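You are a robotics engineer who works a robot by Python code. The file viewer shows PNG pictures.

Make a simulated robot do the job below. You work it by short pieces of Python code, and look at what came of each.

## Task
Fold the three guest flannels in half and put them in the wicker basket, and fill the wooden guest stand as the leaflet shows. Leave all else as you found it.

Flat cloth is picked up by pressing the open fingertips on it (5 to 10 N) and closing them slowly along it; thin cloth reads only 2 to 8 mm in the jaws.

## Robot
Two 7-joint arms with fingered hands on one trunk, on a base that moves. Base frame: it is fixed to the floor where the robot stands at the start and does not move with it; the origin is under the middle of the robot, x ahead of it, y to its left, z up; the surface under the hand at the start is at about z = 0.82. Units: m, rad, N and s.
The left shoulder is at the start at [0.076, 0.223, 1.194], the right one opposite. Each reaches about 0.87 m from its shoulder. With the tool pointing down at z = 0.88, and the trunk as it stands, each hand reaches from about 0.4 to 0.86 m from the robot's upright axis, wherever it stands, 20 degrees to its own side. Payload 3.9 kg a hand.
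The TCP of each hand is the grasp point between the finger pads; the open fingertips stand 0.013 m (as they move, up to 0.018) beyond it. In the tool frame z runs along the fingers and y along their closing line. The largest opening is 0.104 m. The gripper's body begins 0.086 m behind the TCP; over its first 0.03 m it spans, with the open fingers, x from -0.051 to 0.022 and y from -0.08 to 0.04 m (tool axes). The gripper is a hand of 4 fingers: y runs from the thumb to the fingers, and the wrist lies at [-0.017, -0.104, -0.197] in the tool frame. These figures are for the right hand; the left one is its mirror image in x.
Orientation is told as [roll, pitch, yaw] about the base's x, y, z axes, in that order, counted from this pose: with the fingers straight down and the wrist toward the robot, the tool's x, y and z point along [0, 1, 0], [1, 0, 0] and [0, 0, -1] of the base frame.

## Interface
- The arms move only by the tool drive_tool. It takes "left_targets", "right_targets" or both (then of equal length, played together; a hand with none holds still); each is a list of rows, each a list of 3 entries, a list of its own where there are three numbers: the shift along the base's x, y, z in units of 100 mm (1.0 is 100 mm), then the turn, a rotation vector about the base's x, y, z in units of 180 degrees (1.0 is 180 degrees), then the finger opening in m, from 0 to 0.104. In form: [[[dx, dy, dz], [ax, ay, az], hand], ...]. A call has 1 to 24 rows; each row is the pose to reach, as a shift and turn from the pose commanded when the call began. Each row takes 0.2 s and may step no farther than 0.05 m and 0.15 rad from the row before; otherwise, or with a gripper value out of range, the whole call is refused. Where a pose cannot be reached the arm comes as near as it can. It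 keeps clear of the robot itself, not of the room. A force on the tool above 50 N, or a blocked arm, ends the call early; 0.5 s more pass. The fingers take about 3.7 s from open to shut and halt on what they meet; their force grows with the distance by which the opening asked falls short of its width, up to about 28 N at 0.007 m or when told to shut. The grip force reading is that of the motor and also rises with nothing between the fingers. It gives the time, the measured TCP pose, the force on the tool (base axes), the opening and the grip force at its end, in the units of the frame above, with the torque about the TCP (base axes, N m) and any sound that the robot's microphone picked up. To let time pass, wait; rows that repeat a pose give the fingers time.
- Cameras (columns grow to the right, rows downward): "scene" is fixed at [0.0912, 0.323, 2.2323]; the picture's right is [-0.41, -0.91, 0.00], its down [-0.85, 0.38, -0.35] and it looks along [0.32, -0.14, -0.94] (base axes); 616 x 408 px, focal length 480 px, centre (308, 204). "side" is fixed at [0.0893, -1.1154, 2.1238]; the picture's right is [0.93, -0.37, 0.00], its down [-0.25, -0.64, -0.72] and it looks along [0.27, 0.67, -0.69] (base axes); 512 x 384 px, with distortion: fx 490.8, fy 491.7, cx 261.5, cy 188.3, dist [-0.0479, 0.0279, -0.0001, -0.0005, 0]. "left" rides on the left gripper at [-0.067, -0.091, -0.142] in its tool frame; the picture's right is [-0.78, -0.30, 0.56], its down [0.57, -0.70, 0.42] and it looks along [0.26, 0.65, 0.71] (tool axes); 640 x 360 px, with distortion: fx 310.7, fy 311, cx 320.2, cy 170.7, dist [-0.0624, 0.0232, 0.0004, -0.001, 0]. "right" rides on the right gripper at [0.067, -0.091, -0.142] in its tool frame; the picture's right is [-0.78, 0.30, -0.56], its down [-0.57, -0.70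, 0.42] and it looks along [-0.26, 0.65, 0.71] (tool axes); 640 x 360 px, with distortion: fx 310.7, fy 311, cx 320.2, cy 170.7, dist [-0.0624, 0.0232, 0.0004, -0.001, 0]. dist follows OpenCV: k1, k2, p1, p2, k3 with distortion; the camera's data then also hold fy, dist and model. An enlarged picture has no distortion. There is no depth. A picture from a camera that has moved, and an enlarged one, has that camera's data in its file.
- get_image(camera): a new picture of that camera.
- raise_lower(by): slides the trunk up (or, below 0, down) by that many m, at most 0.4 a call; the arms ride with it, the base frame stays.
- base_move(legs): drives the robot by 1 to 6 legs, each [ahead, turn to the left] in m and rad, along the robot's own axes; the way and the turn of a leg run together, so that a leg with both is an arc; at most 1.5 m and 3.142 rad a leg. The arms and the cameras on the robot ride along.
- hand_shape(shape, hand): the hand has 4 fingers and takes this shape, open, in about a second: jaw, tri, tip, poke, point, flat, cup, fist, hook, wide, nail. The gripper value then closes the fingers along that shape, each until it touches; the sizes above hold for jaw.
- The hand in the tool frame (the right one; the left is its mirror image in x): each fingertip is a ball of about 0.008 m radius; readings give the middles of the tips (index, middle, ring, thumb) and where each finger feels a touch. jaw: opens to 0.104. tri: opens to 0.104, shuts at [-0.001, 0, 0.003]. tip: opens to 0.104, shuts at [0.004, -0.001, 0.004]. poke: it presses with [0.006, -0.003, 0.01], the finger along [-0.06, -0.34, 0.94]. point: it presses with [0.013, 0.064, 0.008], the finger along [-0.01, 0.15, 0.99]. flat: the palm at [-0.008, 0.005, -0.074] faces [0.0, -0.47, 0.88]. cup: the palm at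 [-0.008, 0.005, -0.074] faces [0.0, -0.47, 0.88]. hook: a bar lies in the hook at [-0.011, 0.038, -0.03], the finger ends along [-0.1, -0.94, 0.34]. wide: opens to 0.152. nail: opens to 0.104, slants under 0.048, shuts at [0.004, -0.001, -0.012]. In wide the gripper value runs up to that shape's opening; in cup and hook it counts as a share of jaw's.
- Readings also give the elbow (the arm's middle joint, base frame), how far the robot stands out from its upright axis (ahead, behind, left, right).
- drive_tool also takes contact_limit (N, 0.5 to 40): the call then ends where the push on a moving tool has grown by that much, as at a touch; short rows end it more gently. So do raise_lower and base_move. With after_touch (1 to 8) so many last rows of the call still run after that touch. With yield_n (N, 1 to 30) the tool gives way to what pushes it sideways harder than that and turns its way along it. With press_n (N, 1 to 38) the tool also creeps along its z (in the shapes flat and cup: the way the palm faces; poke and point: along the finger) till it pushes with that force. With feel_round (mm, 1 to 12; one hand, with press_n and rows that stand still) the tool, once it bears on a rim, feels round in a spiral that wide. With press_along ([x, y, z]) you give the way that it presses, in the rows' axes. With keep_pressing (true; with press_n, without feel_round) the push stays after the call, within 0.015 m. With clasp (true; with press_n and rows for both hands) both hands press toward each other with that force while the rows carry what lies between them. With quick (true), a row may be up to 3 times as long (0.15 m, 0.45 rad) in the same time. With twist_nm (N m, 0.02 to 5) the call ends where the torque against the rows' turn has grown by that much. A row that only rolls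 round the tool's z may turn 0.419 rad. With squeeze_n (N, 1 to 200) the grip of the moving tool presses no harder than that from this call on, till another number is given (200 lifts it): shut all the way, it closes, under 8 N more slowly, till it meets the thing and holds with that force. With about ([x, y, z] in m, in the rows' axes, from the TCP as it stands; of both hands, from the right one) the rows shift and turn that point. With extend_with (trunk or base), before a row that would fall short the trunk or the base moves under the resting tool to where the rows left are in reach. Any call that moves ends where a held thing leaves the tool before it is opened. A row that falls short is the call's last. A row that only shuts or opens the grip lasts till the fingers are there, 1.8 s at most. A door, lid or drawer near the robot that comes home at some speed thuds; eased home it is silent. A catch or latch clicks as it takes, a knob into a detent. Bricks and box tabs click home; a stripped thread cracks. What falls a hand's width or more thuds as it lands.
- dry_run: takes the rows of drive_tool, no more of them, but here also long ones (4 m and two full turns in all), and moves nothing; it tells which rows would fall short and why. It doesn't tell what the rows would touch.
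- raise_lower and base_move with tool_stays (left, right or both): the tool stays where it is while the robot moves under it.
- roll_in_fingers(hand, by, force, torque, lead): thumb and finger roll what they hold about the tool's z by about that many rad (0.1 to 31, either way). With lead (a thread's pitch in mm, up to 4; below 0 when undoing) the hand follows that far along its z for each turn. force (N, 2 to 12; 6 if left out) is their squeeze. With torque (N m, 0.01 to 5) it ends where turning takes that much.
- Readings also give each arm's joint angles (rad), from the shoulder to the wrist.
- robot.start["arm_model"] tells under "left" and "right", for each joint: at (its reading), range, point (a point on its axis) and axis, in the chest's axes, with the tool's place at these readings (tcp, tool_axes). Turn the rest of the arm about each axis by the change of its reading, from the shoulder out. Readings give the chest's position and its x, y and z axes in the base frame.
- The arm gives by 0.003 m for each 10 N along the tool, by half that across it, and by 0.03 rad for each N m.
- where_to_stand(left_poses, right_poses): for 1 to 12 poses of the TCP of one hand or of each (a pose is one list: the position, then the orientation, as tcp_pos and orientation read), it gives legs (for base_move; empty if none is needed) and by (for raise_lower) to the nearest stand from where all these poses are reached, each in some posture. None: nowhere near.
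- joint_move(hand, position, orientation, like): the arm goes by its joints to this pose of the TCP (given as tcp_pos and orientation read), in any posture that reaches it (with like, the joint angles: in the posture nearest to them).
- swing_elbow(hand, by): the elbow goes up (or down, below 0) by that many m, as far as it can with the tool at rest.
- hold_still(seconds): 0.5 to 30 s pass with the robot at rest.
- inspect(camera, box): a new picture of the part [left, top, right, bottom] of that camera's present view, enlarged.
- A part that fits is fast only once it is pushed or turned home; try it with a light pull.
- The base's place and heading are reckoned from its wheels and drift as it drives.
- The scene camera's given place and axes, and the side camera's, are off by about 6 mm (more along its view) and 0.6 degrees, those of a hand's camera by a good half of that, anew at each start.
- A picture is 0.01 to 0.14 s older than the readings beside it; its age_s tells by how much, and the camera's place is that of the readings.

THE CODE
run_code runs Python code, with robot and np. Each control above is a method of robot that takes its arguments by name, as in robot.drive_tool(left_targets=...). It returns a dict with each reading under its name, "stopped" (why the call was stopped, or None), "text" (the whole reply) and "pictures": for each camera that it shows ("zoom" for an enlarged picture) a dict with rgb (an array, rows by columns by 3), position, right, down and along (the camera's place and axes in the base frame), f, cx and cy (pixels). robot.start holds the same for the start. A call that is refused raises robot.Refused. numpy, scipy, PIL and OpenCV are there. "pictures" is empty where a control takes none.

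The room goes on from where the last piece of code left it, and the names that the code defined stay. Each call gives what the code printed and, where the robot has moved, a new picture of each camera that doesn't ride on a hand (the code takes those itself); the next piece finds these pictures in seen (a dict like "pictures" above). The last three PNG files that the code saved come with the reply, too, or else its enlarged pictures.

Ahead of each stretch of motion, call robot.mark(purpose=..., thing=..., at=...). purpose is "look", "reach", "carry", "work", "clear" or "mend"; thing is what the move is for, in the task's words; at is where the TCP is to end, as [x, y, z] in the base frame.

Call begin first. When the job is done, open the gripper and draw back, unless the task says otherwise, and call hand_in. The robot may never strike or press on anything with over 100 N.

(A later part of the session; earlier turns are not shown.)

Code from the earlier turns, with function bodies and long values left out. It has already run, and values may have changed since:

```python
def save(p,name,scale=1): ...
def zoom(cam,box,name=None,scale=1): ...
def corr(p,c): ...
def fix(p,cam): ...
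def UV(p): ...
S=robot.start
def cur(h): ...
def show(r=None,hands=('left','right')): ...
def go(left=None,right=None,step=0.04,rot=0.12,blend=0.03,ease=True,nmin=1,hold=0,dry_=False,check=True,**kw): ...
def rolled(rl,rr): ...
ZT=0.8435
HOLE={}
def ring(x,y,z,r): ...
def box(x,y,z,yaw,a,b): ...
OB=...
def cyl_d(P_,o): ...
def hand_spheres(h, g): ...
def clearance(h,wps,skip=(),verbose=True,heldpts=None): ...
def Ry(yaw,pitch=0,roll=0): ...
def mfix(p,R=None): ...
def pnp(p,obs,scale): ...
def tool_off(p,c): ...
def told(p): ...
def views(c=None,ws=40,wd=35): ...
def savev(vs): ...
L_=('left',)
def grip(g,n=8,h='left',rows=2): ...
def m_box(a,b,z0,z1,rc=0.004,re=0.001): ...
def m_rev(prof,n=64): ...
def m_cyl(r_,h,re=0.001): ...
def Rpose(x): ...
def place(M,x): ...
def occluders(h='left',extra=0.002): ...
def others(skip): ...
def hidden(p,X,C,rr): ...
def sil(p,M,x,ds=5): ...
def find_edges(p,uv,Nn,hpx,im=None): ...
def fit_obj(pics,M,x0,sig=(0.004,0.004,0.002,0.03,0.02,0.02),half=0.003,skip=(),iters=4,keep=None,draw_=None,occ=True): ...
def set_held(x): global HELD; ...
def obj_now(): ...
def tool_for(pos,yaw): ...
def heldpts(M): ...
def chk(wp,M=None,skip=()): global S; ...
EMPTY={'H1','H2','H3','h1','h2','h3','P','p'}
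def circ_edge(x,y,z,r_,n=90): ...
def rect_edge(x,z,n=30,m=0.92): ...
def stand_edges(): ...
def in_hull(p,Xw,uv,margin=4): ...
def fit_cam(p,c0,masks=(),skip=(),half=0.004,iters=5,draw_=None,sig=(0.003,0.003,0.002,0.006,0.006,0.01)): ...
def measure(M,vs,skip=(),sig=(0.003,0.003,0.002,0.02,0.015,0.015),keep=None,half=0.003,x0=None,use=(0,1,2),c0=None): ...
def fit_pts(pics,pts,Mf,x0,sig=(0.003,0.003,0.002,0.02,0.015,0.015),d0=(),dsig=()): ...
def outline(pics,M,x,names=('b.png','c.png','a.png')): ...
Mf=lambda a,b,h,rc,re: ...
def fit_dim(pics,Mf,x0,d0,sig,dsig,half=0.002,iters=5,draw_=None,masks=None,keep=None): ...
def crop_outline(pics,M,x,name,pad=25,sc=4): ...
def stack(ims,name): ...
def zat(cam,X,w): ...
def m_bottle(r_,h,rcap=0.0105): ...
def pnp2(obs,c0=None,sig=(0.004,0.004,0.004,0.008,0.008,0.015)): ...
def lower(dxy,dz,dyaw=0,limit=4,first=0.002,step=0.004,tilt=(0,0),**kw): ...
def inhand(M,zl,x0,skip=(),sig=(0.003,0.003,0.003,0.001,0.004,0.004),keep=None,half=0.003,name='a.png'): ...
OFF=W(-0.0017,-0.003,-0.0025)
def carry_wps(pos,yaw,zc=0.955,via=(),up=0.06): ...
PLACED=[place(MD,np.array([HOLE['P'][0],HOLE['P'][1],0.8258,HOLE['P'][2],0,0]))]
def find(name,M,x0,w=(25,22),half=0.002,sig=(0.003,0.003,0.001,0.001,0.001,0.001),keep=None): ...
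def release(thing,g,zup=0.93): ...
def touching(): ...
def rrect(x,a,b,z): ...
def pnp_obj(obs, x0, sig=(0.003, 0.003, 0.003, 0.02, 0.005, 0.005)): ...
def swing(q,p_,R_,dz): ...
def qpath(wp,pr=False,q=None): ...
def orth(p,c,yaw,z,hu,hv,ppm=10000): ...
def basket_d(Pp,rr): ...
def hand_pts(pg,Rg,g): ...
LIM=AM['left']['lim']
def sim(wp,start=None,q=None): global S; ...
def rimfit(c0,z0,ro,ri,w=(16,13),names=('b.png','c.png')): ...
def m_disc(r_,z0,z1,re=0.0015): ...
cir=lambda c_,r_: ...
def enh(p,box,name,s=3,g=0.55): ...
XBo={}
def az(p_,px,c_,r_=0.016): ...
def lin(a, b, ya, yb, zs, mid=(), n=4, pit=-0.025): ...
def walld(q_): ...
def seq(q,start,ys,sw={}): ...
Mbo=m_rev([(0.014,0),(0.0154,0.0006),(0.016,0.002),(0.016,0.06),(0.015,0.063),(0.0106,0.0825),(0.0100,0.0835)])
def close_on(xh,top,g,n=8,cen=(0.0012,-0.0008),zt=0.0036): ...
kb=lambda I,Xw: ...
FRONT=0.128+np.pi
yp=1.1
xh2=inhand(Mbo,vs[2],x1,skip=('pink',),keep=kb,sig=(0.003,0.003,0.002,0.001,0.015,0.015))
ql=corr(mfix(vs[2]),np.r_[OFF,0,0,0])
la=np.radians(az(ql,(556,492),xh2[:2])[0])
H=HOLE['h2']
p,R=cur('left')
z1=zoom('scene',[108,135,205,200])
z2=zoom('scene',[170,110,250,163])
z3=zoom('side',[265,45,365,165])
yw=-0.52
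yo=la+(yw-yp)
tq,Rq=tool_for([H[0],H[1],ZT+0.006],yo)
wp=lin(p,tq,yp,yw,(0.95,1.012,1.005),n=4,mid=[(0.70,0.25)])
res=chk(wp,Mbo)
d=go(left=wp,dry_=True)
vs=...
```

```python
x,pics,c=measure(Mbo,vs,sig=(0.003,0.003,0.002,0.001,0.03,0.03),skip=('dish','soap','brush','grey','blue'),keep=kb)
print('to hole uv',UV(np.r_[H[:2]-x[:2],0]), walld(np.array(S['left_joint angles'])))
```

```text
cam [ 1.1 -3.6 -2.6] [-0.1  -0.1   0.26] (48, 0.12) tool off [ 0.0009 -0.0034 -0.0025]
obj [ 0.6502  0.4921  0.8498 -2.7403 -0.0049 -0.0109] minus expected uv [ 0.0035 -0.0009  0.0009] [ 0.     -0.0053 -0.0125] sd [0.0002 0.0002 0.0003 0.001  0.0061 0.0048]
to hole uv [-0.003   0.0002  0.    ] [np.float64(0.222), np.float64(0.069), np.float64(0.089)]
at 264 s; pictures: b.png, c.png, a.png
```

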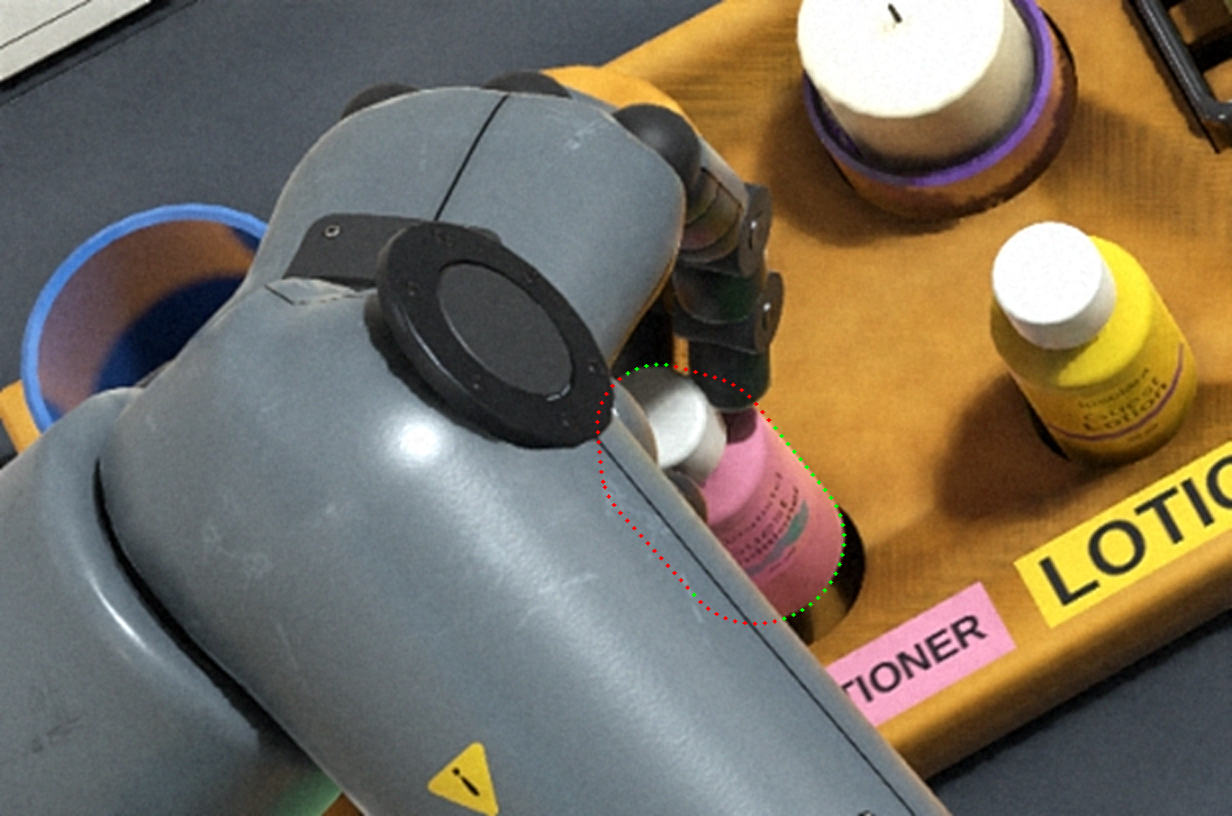

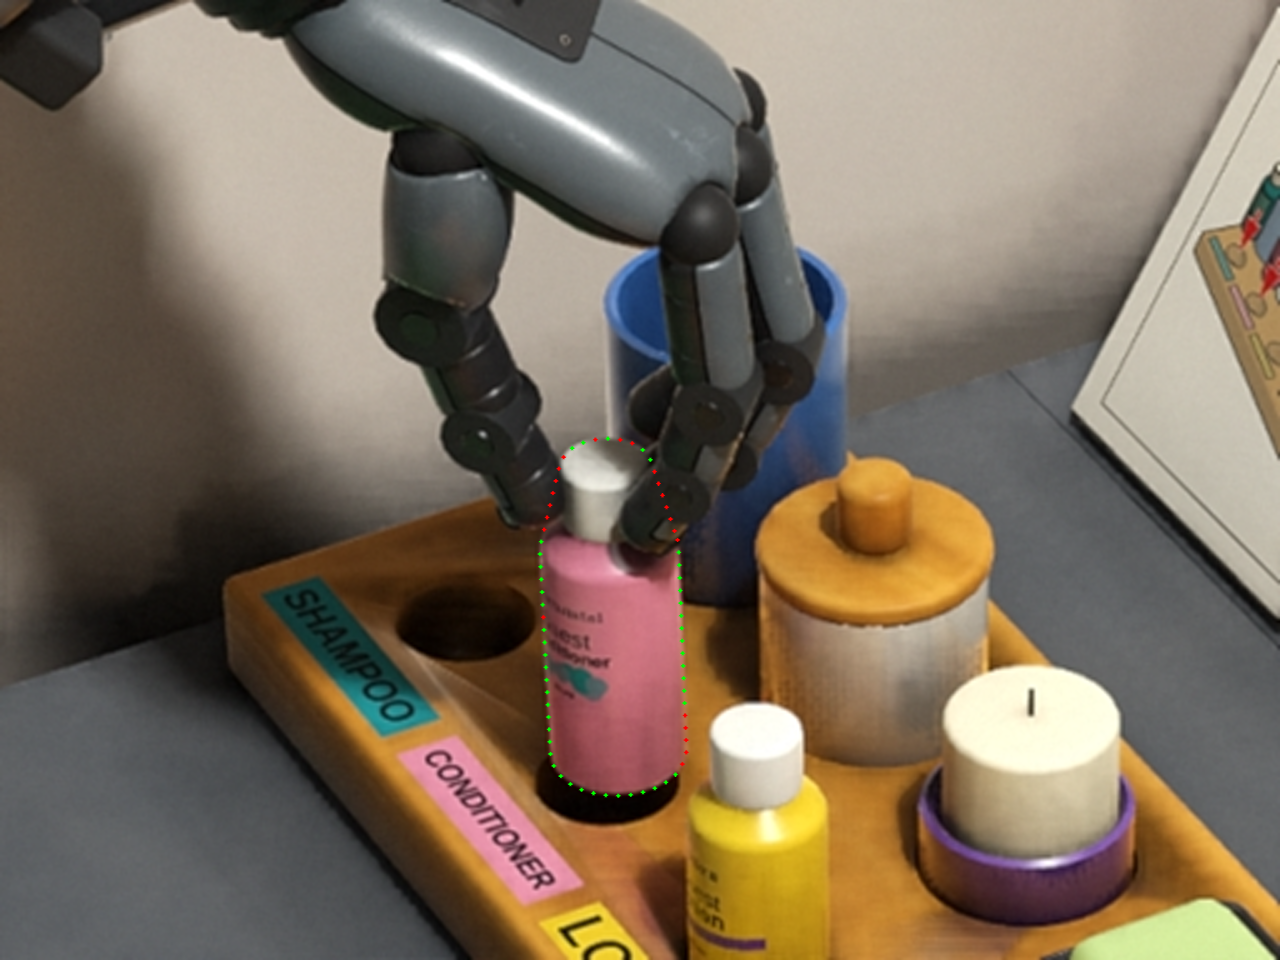

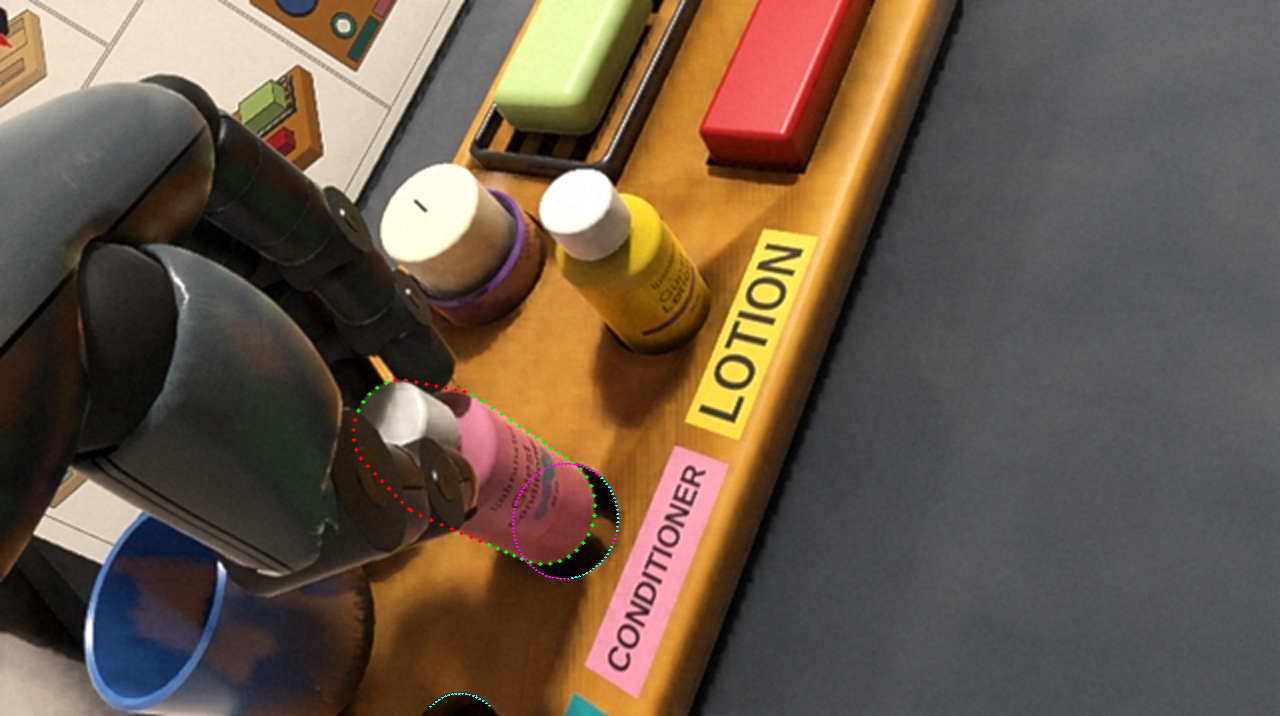

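```python
set_held(x)
r=lower(H[:2]-x[:2],0.0295,limit=4,first=0.002,step=0.004)
print(obj_now())
vs=views(); savev(vs)
```

```text
went down 0.026
t 266.8 stopped stopped in row 9 (left hand): the force on the tool changed by as much as was asked; the commanded pose now lies on the row's line, as far along as the tool got base [0.0786, -0.0206, -0.61] chest [0.0807, -0.022, 1.194]
left uv [0.6961 0.4192 0.9062] xyz [0.6442, 0.4953, 0.9062] ori [-0.004, -0.031, -0.52] F [0.1, -0.1, 0.5] gap 0.0126 gf 8.1 elb [0.265, 0.374, 1.0458] q [-0.63, 0.766, 1.145, 1.51, 1.438, -1.414, -0.84]
  > left_touch: [[-0.0038, 0.0079, 0.0027], [0.0087, 0.0087, 0.004], -, [0.0012, -0.0107, 0.003]]
  > left joints allow a turn about the tool's z of: [1.396, -4.014]
  > stopped in row 9 (left hand): the force on the tool changed by as much as was asked; the commanded pose now lies on the row's line, as far along as the tool got
[ 0.64761616  0.49142946  0.8238319  -2.74027658 -0.00394623 -0.00916047]
at 267 s; pictures: scene, side, a.png, b.png, c.png
```

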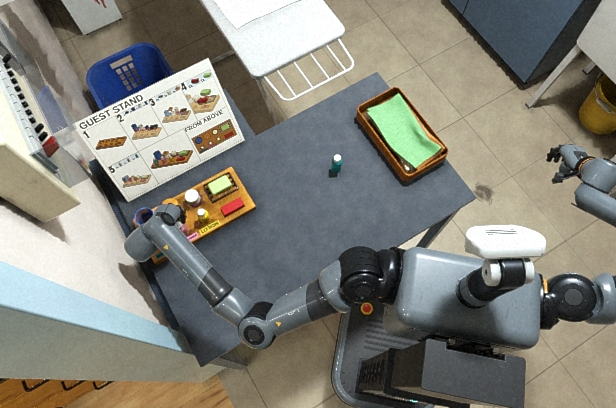

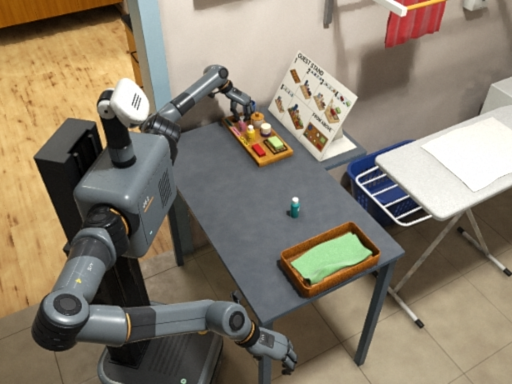

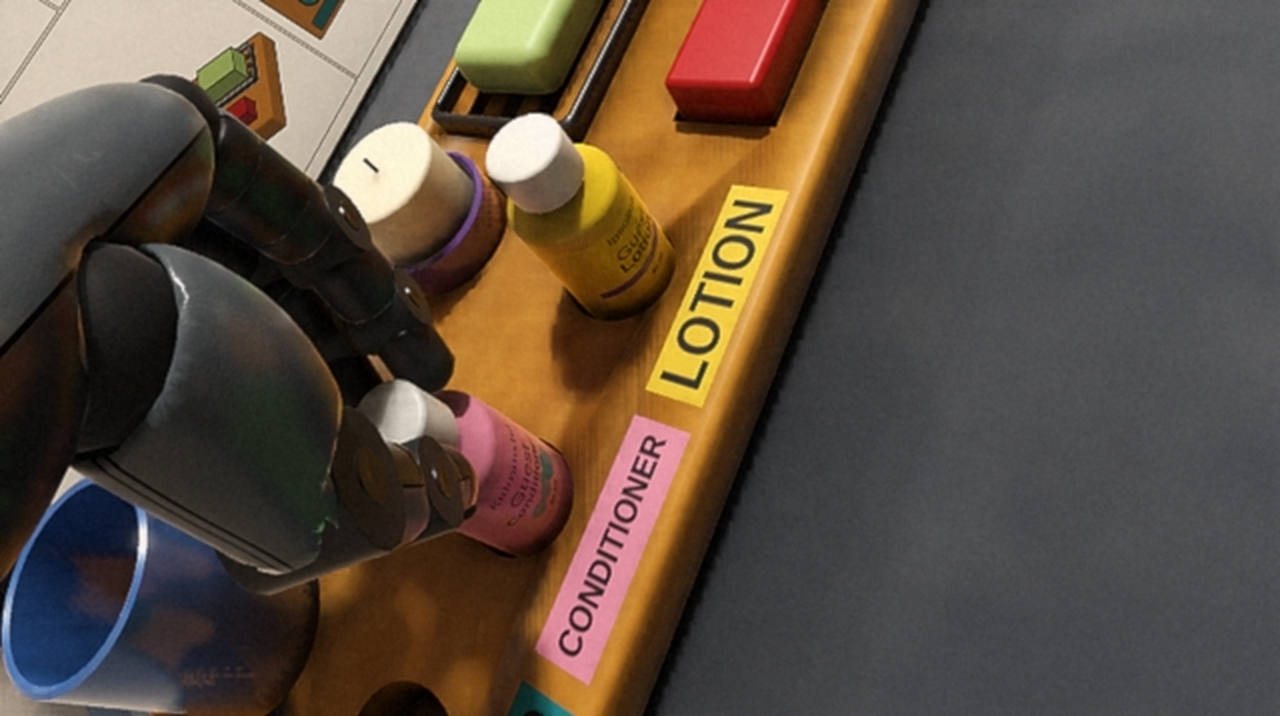

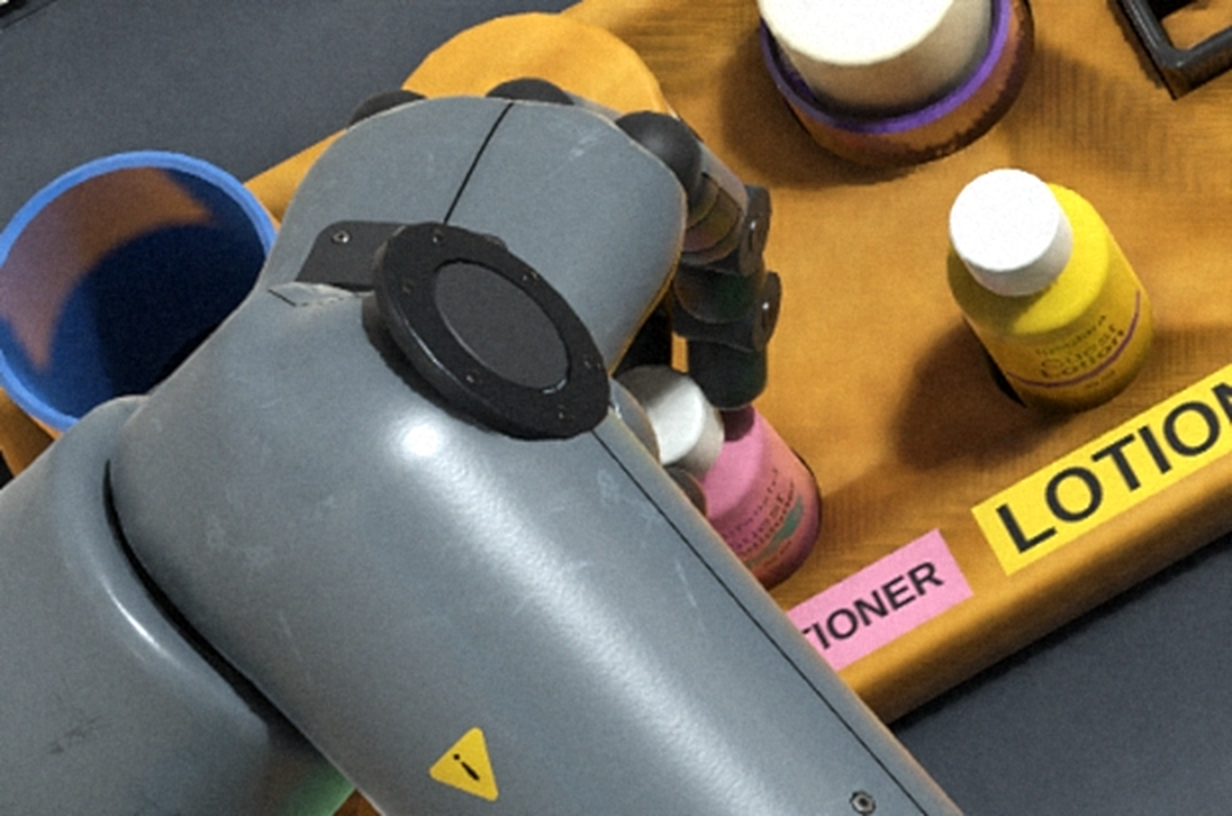

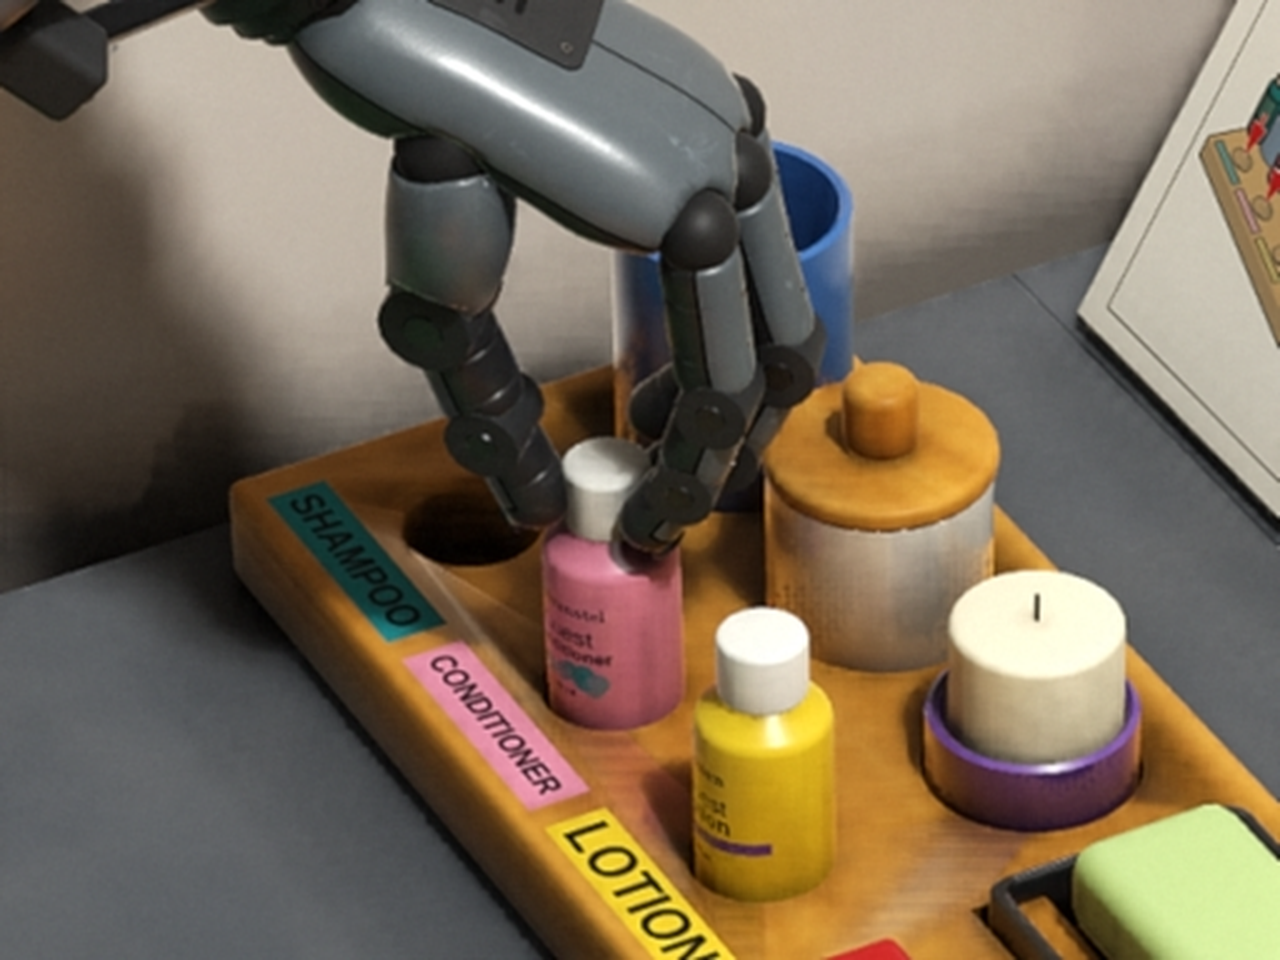

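```python
xy_=obj_now().copy()
r=release('pink conditioner bottle',0.032); show(hands=L_)
EMPTY.discard('h2'); OB['pink']=[H[0],H[1],0.016,0.907]; xy_[:2]=H[:2]; xy_[4:]=0; PLACED.append(place(Mbo,xy_))
p,R=cur('left'); B=XBo['teal']; H=HOLE['h1']
for yp,yw in ((-2.3,1.28),(-2.1,1.35),(-2.2,1.2),(-2.4,1.1),(-2.5,1.0),(-2.0,1.3)):
    Rp=Ry(yp,-0.025); tp=told([B[0],B[1],0.895])-Rp@np.array([0.001,0.0015,0])
    wp=lin(p,tp,-0.52,yp,(0.945,0.945,0.94),n=4,mid=[(0.66,0.3)])
    q,el,mg,ez,em,tr=sim(wp); print(yp,yw,round(np.degrees(np.radians(342)+yw-yp-FRONT)%360,1),'\n  pick',q.round(2),el.round(3),round(mg,3),round(ez,3),round(em,4),round(tr,2))
    tq=told([H[0],H[1],0.93]); w2=lin(tp,tq,yp,yw,(0.95,1.012,1.005),n=6)
    q2,el,mg,ez,em,tr=sim(w2,start=(tp,Rp),q=q); print('  place',q2.round(2),el.round(3),round(mg,3),round(ez,3),round(em,4),round(tr,2),walld(q2))
print(LIM)
```

```text
t 268.2 stopped None base [0.0786, -0.0206, -0.61] chest [0.081, -0.0217, 1.194]
left uv [0.6953 0.4199 0.9058] xyz [0.6433, 0.4959, 0.9058] ori [-0.004, -0.033, -0.52] F [0.1, -0.3, -0.3] gap 0.0303 gf 0.2 elb [0.265, 0.374, 1.0458] q [-0.632, 0.764, 1.147, 1.51, 1.438, -1.415, -0.841]
  > left joints allow a turn about the tool's z of: [1.396, -4.014]
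-2.3 1.28 359.8 
  pick [ 0.22  0.99 -0.04  1.78  1.71 -1.7  -1.27] [0.47  0.267 1.045] 0.274 1.059 0.0 4.45
  place [-0.58  0.74  0.92  1.68  0.32 -1.53  1.13] [0.273 0.363 1.03 ] 0.239 1.072 0.0 8.94 [np.float64(0.239), np.float64(0.171), np.float64(0.14)]
-2.1 1.35 352.3 
  pick [ 0.13  0.99  0.02  1.86  1.66 -1.59 -1.11] [0.454 0.282 1.041] 0.38 1.056 0.0 3.99
  place [-0.57  0.75  0.91  1.66  0.3  -1.57  1.19] [0.279 0.363 1.03 ] 0.193 1.064 0.0 8.48 [np.float64(0.24), np.float64(0.175), np.float64(0.143)]
-2.2 1.2 349.5 
  pick [ 0.18  0.99 -0.01  1.82  1.69 -1.65 -1.19] [0.462 0.274 1.043] 0.328 1.056 0.0 4.21
  place [-0.59  0.72  0.94  1.7   0.35 -1.48  1.05] [0.267 0.363 1.028] 0.237 1.068 0.0 8.43 [np.float64(0.239), np.float64(0.166), np.float64(0.136)]
-2.4 1.1 355.2 
  pick [ 0.26  0.98 -0.07  1.75  1.72 -1.76 -1.35] [0.477 0.259 1.047] 0.219 1.062 0.0 4.68
  place [-0.61  0.7   0.97  1.71  0.39 -1.43  0.95] [0.26  0.362 1.027] 0.201 1.076 0.0 8.81 [np.float64(0.239), np.float64(0.159), np.float64(0.131)]
-2.5 1.0 355.2 
  pick [ 0.31  0.98 -0.1   1.71  1.73 -1.81 -1.42] [0.484 0.251 1.049] 0.163 1.064 0.0 4.91
  place [-0.62  0.69  0.99  1.72  0.43 -1.38  0.84] [0.254 0.362 1.027] 0.145 1.081 0.0 8.86 [np.float64(0.238), np.float64(0.151), np.float64(0.125)]
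-2.0 1.3 343.7 
  pick [ 0.08  0.98  0.05  1.9   1.63 -1.54 -1.03] [0.446 0.288 1.038] 0.43 1.056 0.0 3.76
  place [-0.57  0.74  0.92  1.67  0.31 -1.54  1.14] [0.275 0.362 1.029] 0.184 1.06 0.0 8.06 [np.float64(0.24), np.float64(0.172), np.float64(0.141)]
[[-1.15192  2.96706]
 [-0.40143  2.56563]
 [-2.56563  2.56563]
 [ 0.03491  2.51327]
 [-2.86234  2.86234]
 [-2.00713  2.00713]
 [-3.00197  3.00197]]
at 268 s; pictures: scene, side
```

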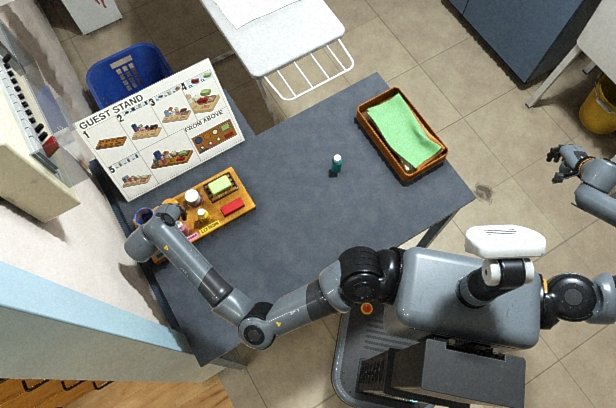

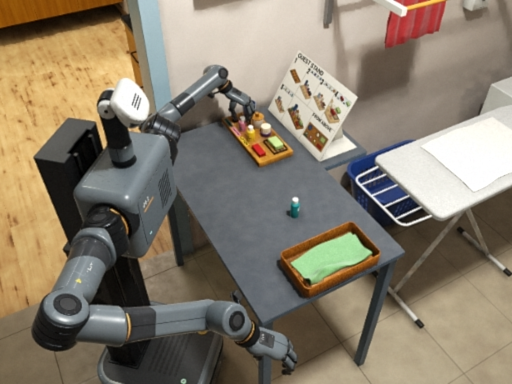

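```python
yp=-2.2; Rp=Ry(yp,-0.025); tp=told([B[0],B[1],0.895])-Rp@np.array([0.001,0.0015,0])
wp=lin(p,tp,-0.52,yp,(0.947,0.95,0.94),n=4,mid=[(0.65,0.3)])
wp=[(w[0],w[1],0.032 if i==0 else 0.044) for i,w in enumerate(wp)]
res=chk(wp); d=go(left=wp,dry_=True)
if min(v for k,v in res.items() if k!='ikerr')>0.003 and 'every row is in reach' in d['text']:
    robot.mark(purpose='reach',thing='teal shampoo bottle',at=[float(a) for a in tp])
    r=go(left=wp); show(hands=L_)
    vs=views(); savev(vs)
    xh=inhand(Mbo,vs[2],XBo['teal'],skip=('teal',),keep=kb)
```

```text
left {'hand-teal': 0.006, 'hand-grey': 0.01, 'hand-yellow': 0.028, 'hand-pink': 0.006, 'arm-wall': 0.008, 'ikerr': 0.0} elbow [0.462 0.273 1.041] q [ 0.18  0.98 -0.02  1.82  1.68 -1.64 -1.19]
N 18 every row is in reach 
t 272.3 stopped None base [0.0785, -0.0206, -0.61] chest [0.0812, -0.0224, 1.1935]
left uv [ 0.6525 -0.0964  0.8974] xyz [0.6592, -0.0219, 0.8974] ori [0.002, -0.028, -2.202] F [0.0, 0.4, -0.2] gap 0.0408 gf 0.1 elb [0.4619, 0.2731, 1.0409] q [0.176, 0.979, -0.002, 1.817, 1.686, -1.653, -1.194]
  > left joints allow a turn about the tool's z of: [2.269, -2.793]
x [ 6.560e-01 -2.430e-02  8.131e-01 -0.000e+00  2.000e-04  1.000e-03] minus x0 uv [-0.0006  0.0019 -0.0015] sd [0.0002 0.0006 0.001  0.001  0.0039 0.0035] in tool [-0.0021 -0.0018  0.0818]
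at 272 s; pictures: scene, side, b.png, c.png, a.png
```

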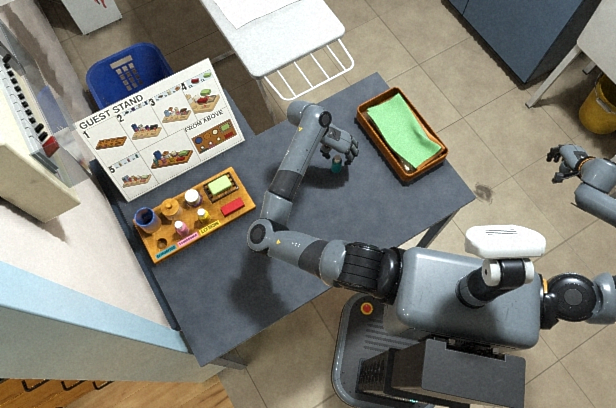

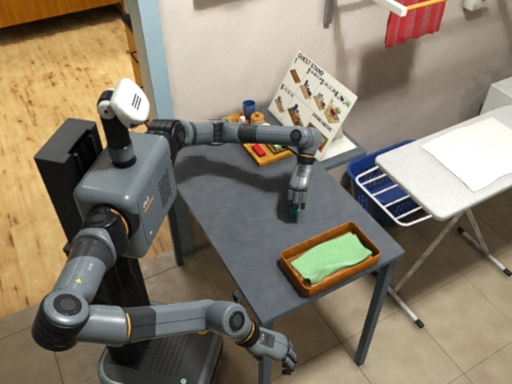

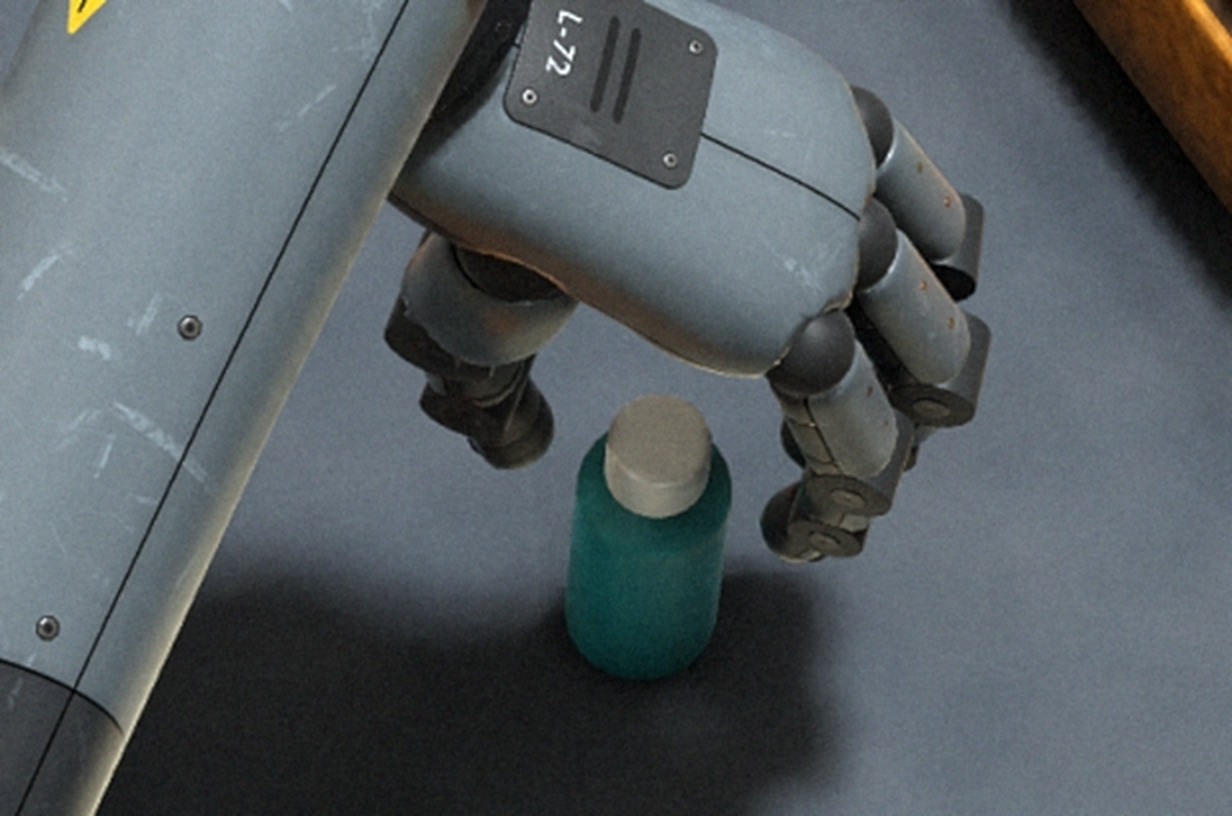

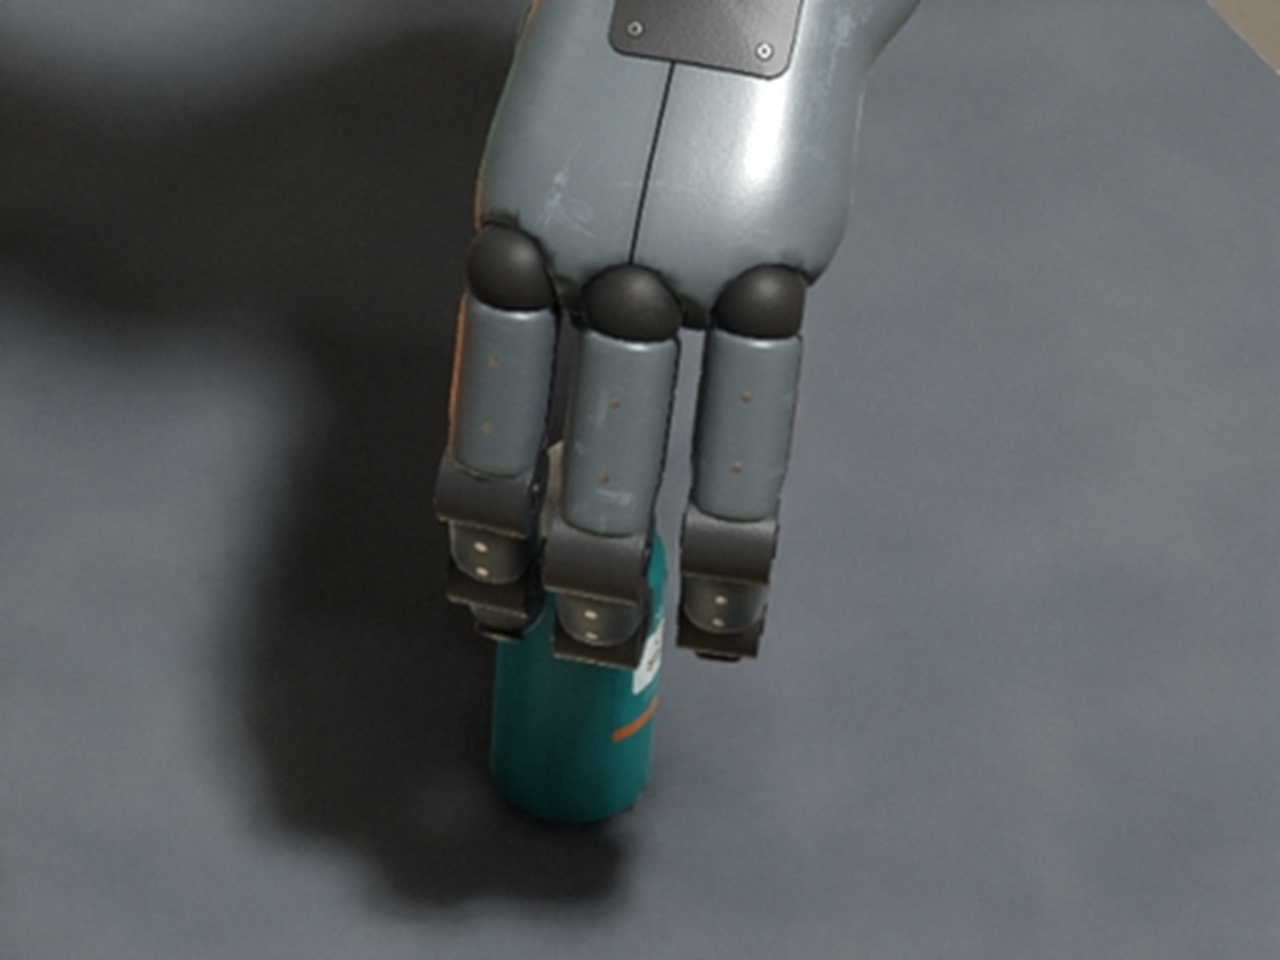

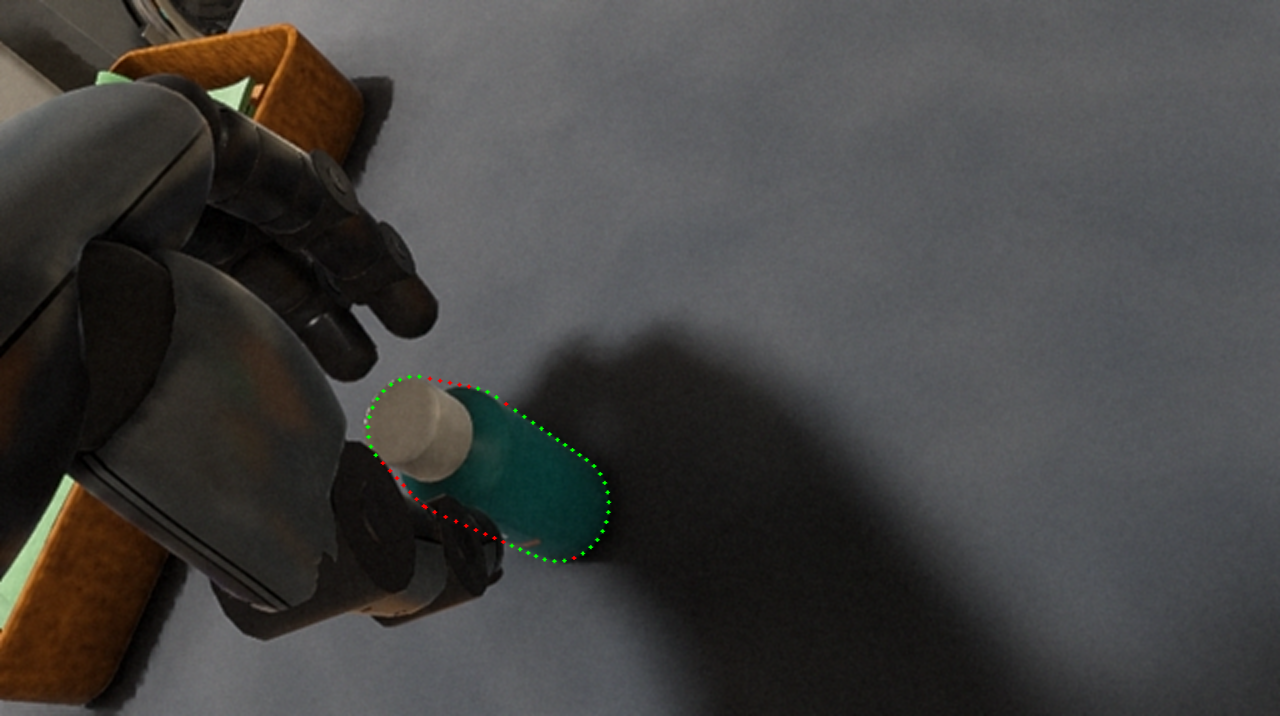

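```python
r=close_on(xh,0.0768,0.004,cen=(0.001,0.0005)); show(hands=L_)
vs=views(); savev(vs)
xf,sd=fit_obj([fix(vs[0],'scene'),fix(vs[1],'side')],Mbo,XBo['teal'],sig=(0.003,0.003,0.001,0.001,0.03,0.03),skip=('teal',),keep=kb,draw_=['b.png','c.png']); print(xf.round(4),sd.round(4))
x1=xh.copy(); x1[4:]=xf[4:]
xh2=inhand(Mbo,vs[2],x1,skip=('teal',),keep=kb,sig=(0.003,0.003,0.002,0.001,0.015,0.015))
```

```text
cap in tool [-0.0018  0.0003  0.005 ] shift [-0.0022  0.0018 -0.0014]
t 274.3 stopped None base [0.0785, -0.0206, -0.61] chest [0.081, -0.0222, 1.1935]
left uv [ 0.6501 -0.0938  0.8958] xyz [0.6565, -0.0196, 0.8958] ori [0.002, -0.028, -2.201] F [0.3, 0.0, -0.2] gap 0.0139 gf 8.1 elb [0.46, 0.2749, 1.04] q [0.162, 0.981, 0.005, 1.827, 1.686, -1.649, -1.196]
  > left_touch: [[-0.0038, 0.0076, 0.004], [0.0075, 0.0093, 0.0046], -, [0.0006, -0.0092, 0.0028]]
  > left joints allow a turn about the tool's z of: [2.269, -2.793]
[ 0.6546 -0.0251  0.8158 -0.      0.0225  0.0163] [0.0002 0.0002 0.0003 0.001  0.0063 0.0053]
x [ 0.6539 -0.0233  0.8139 -0.      0.0374  0.0274] minus x0 uv [-0.002   0.0013  0.0008] sd [0.0003 0.0007 0.0014 0.001  0.0109 0.0077] in tool [-0.0009 -0.0011  0.0794]
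at 274 s; pictures: scene, side, b.png, c.png, a.png
```

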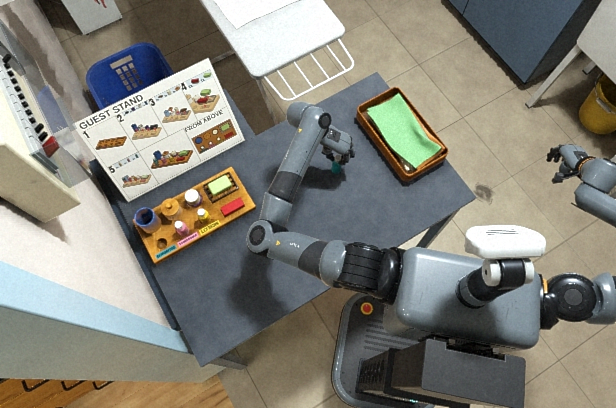

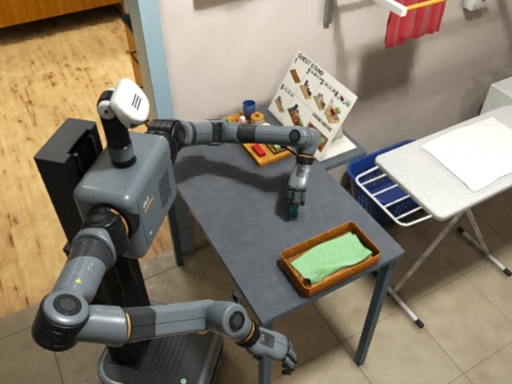

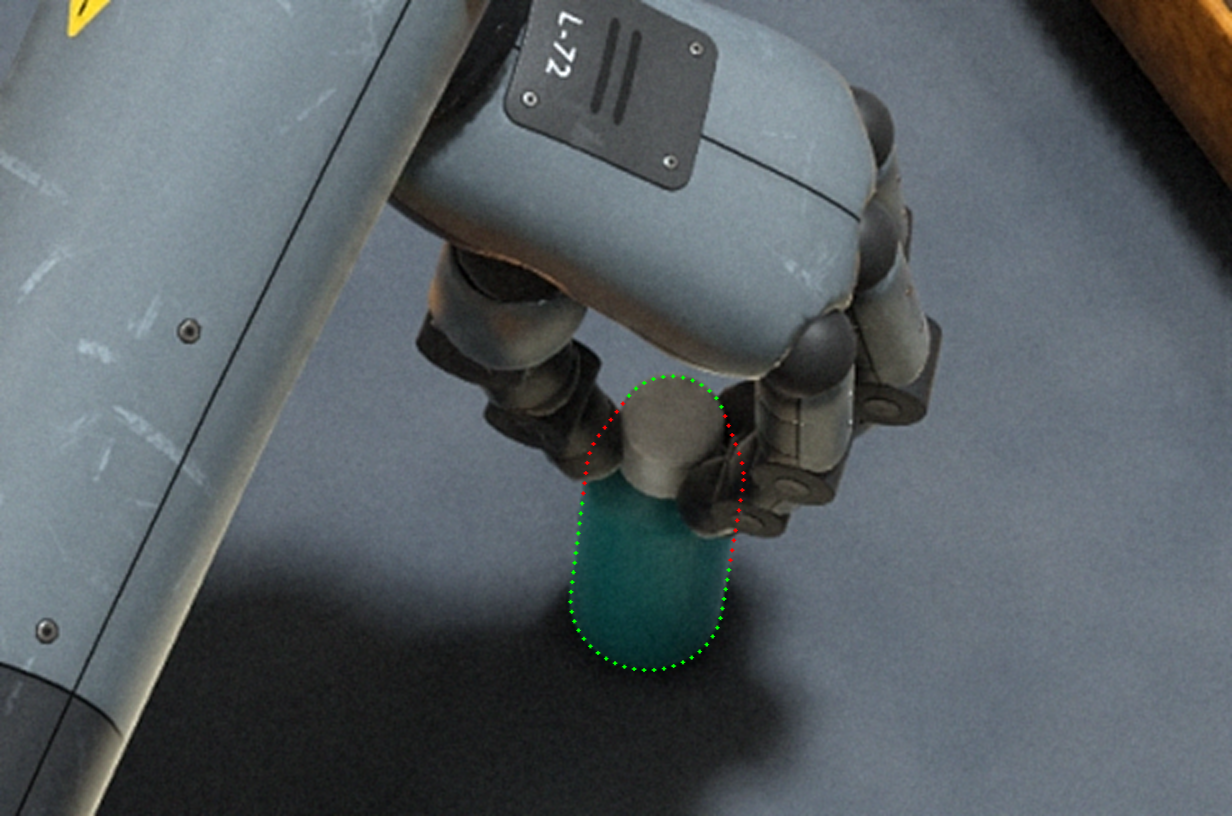

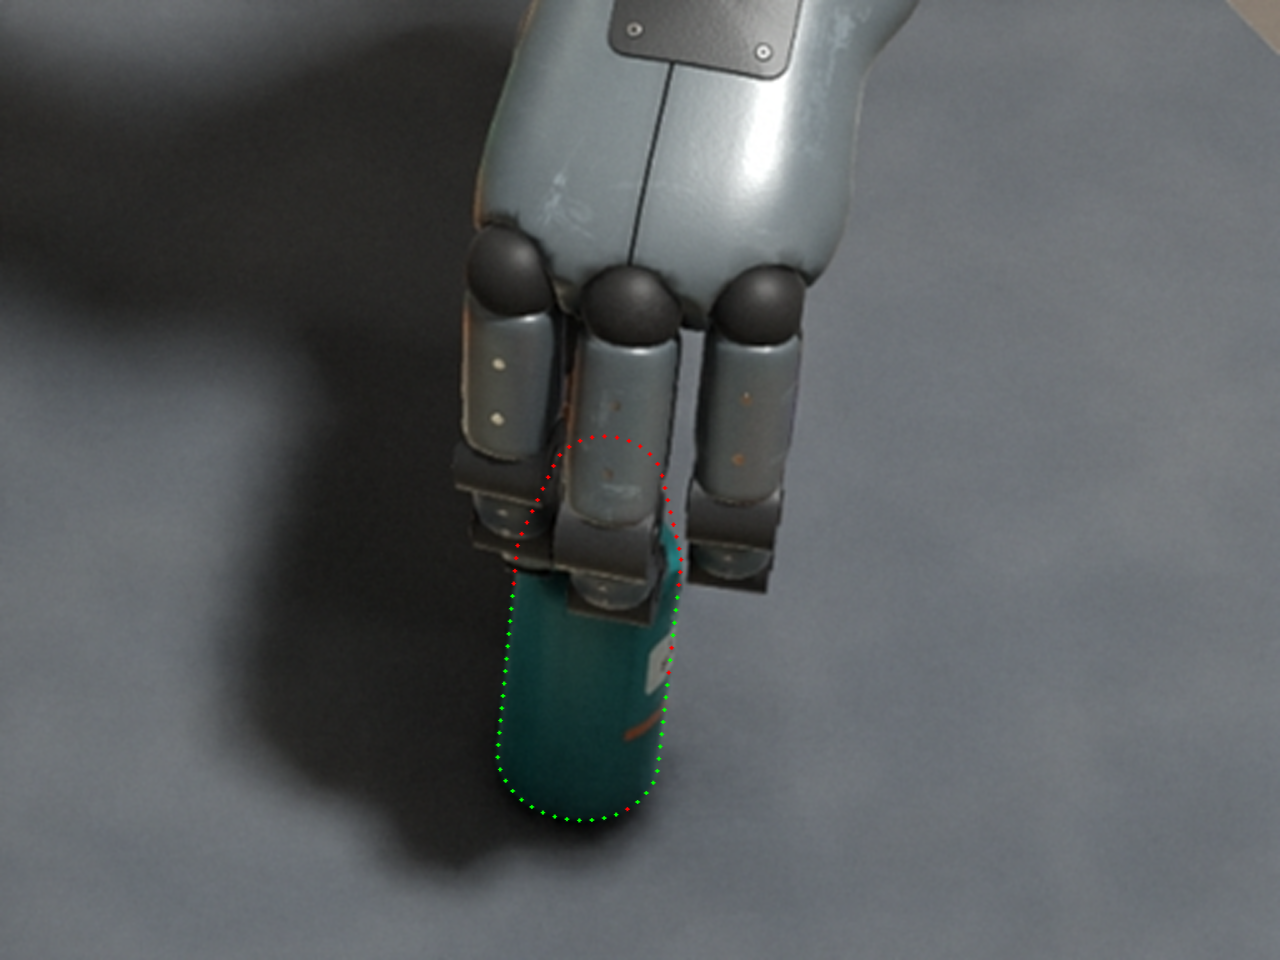

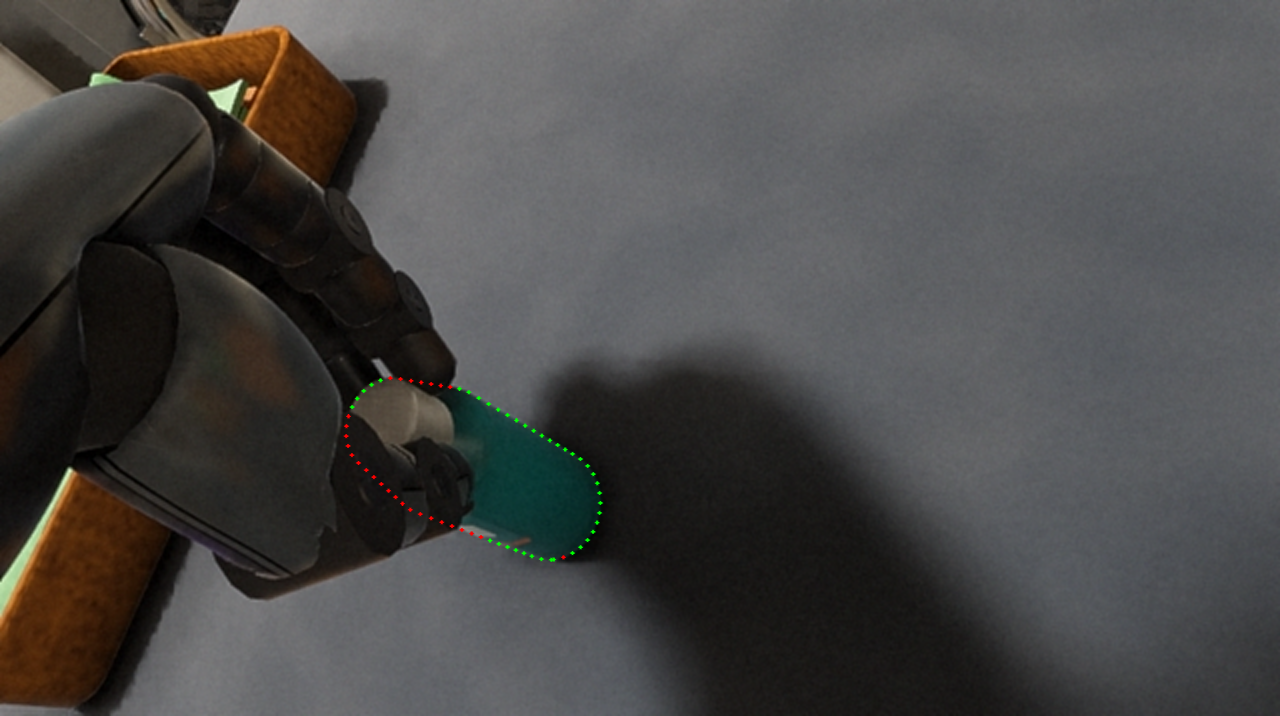

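```python
x1=xh2.copy(); x1[4:]=[0.026,0.019]
xh2=inhand(Mbo,vs[2],x1,skip=('teal',),keep=kb,sig=(0.003,0.003,0.001,0.001,0.003,0.003))
la=np.radians(345); xh2[3]=la; set_held(xh2); OB.pop('teal',None)
p,R=cur('left'); yw=yp+(FRONT+2*np.pi-la); print('place yaw',yw)
tq,Rq=tool_for([H[0],H[1],ZT+0.006],FRONT)
wp=lin(p,tq,yp,yw,(0.94,1.012,1.005),n=6,mid=[(0.645,0.3)])
wp[-1]=(tq,Rq); wp[-2]=(wp[-2][0],Rq); wp[1]=(wp[1][0]-[0,0,0.035],wp[1][1]); wp[2]=(wp[2][0]-[0,0,0.012],wp[2][1])
q,el,mg,ez,em,tr=sim(wp); print(q.round(2),el.round(3),round(mg,3),round(ez,3),round(em,4),round(tr,2),walld(q))
res=chk(wp,Mbo); d=go(left=wp,dry_=True)
if min(v for k,v in res.items() if k!='ikerr')>0.011 and 'every row is in reach' in d['text']:
    robot.mark(purpose='carry',thing='teal shampoo bottle',at=[float(tq[0]),float(tq[1]),float(tq[2]-0.026)])
    r=go(left=wp,rot=0.14); show(hands=L_)
    vs=views(); savev(vs)
```

```text
x [ 0.654  -0.0233  0.814  -0.      0.0266  0.02  ] minus x0 uv [ 0.0001 -0.      0.0002] sd [0.0002 0.0005 0.0008 0.001  0.0029 0.0028] in tool [-0.0008 -0.0011  0.0793]
place yaw 1.3313920413889422
[-0.59  0.78  0.88  1.66  0.31 -1.57  1.19] [0.279 0.367 1.036] 0.205 1.058 0.0 8.73 [np.float64(0.236), np.float64(0.181), np.float64(0.148)]
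left {'hand-blue': 0.023, 'hand-wall': 0.028, 'held-blue': 0.027, 'held-yellow': 0.023, 'held-pink': 0.02, 'ikerr': 0.0} elbow [0.278 0.364 1.032] q [-0.58  0.76  0.88  1.67  0.29 -1.57  1.19]
N 34 left hand would fall short: row 20, 21, 22, 23, 24 (row 20: joint 6 at its end (1 is at the shoulder); short by 0.011 m and 3.438 rad; another posture of the arm reaches the last pose)
at 274 s; pictures: scene, side, a.png
```

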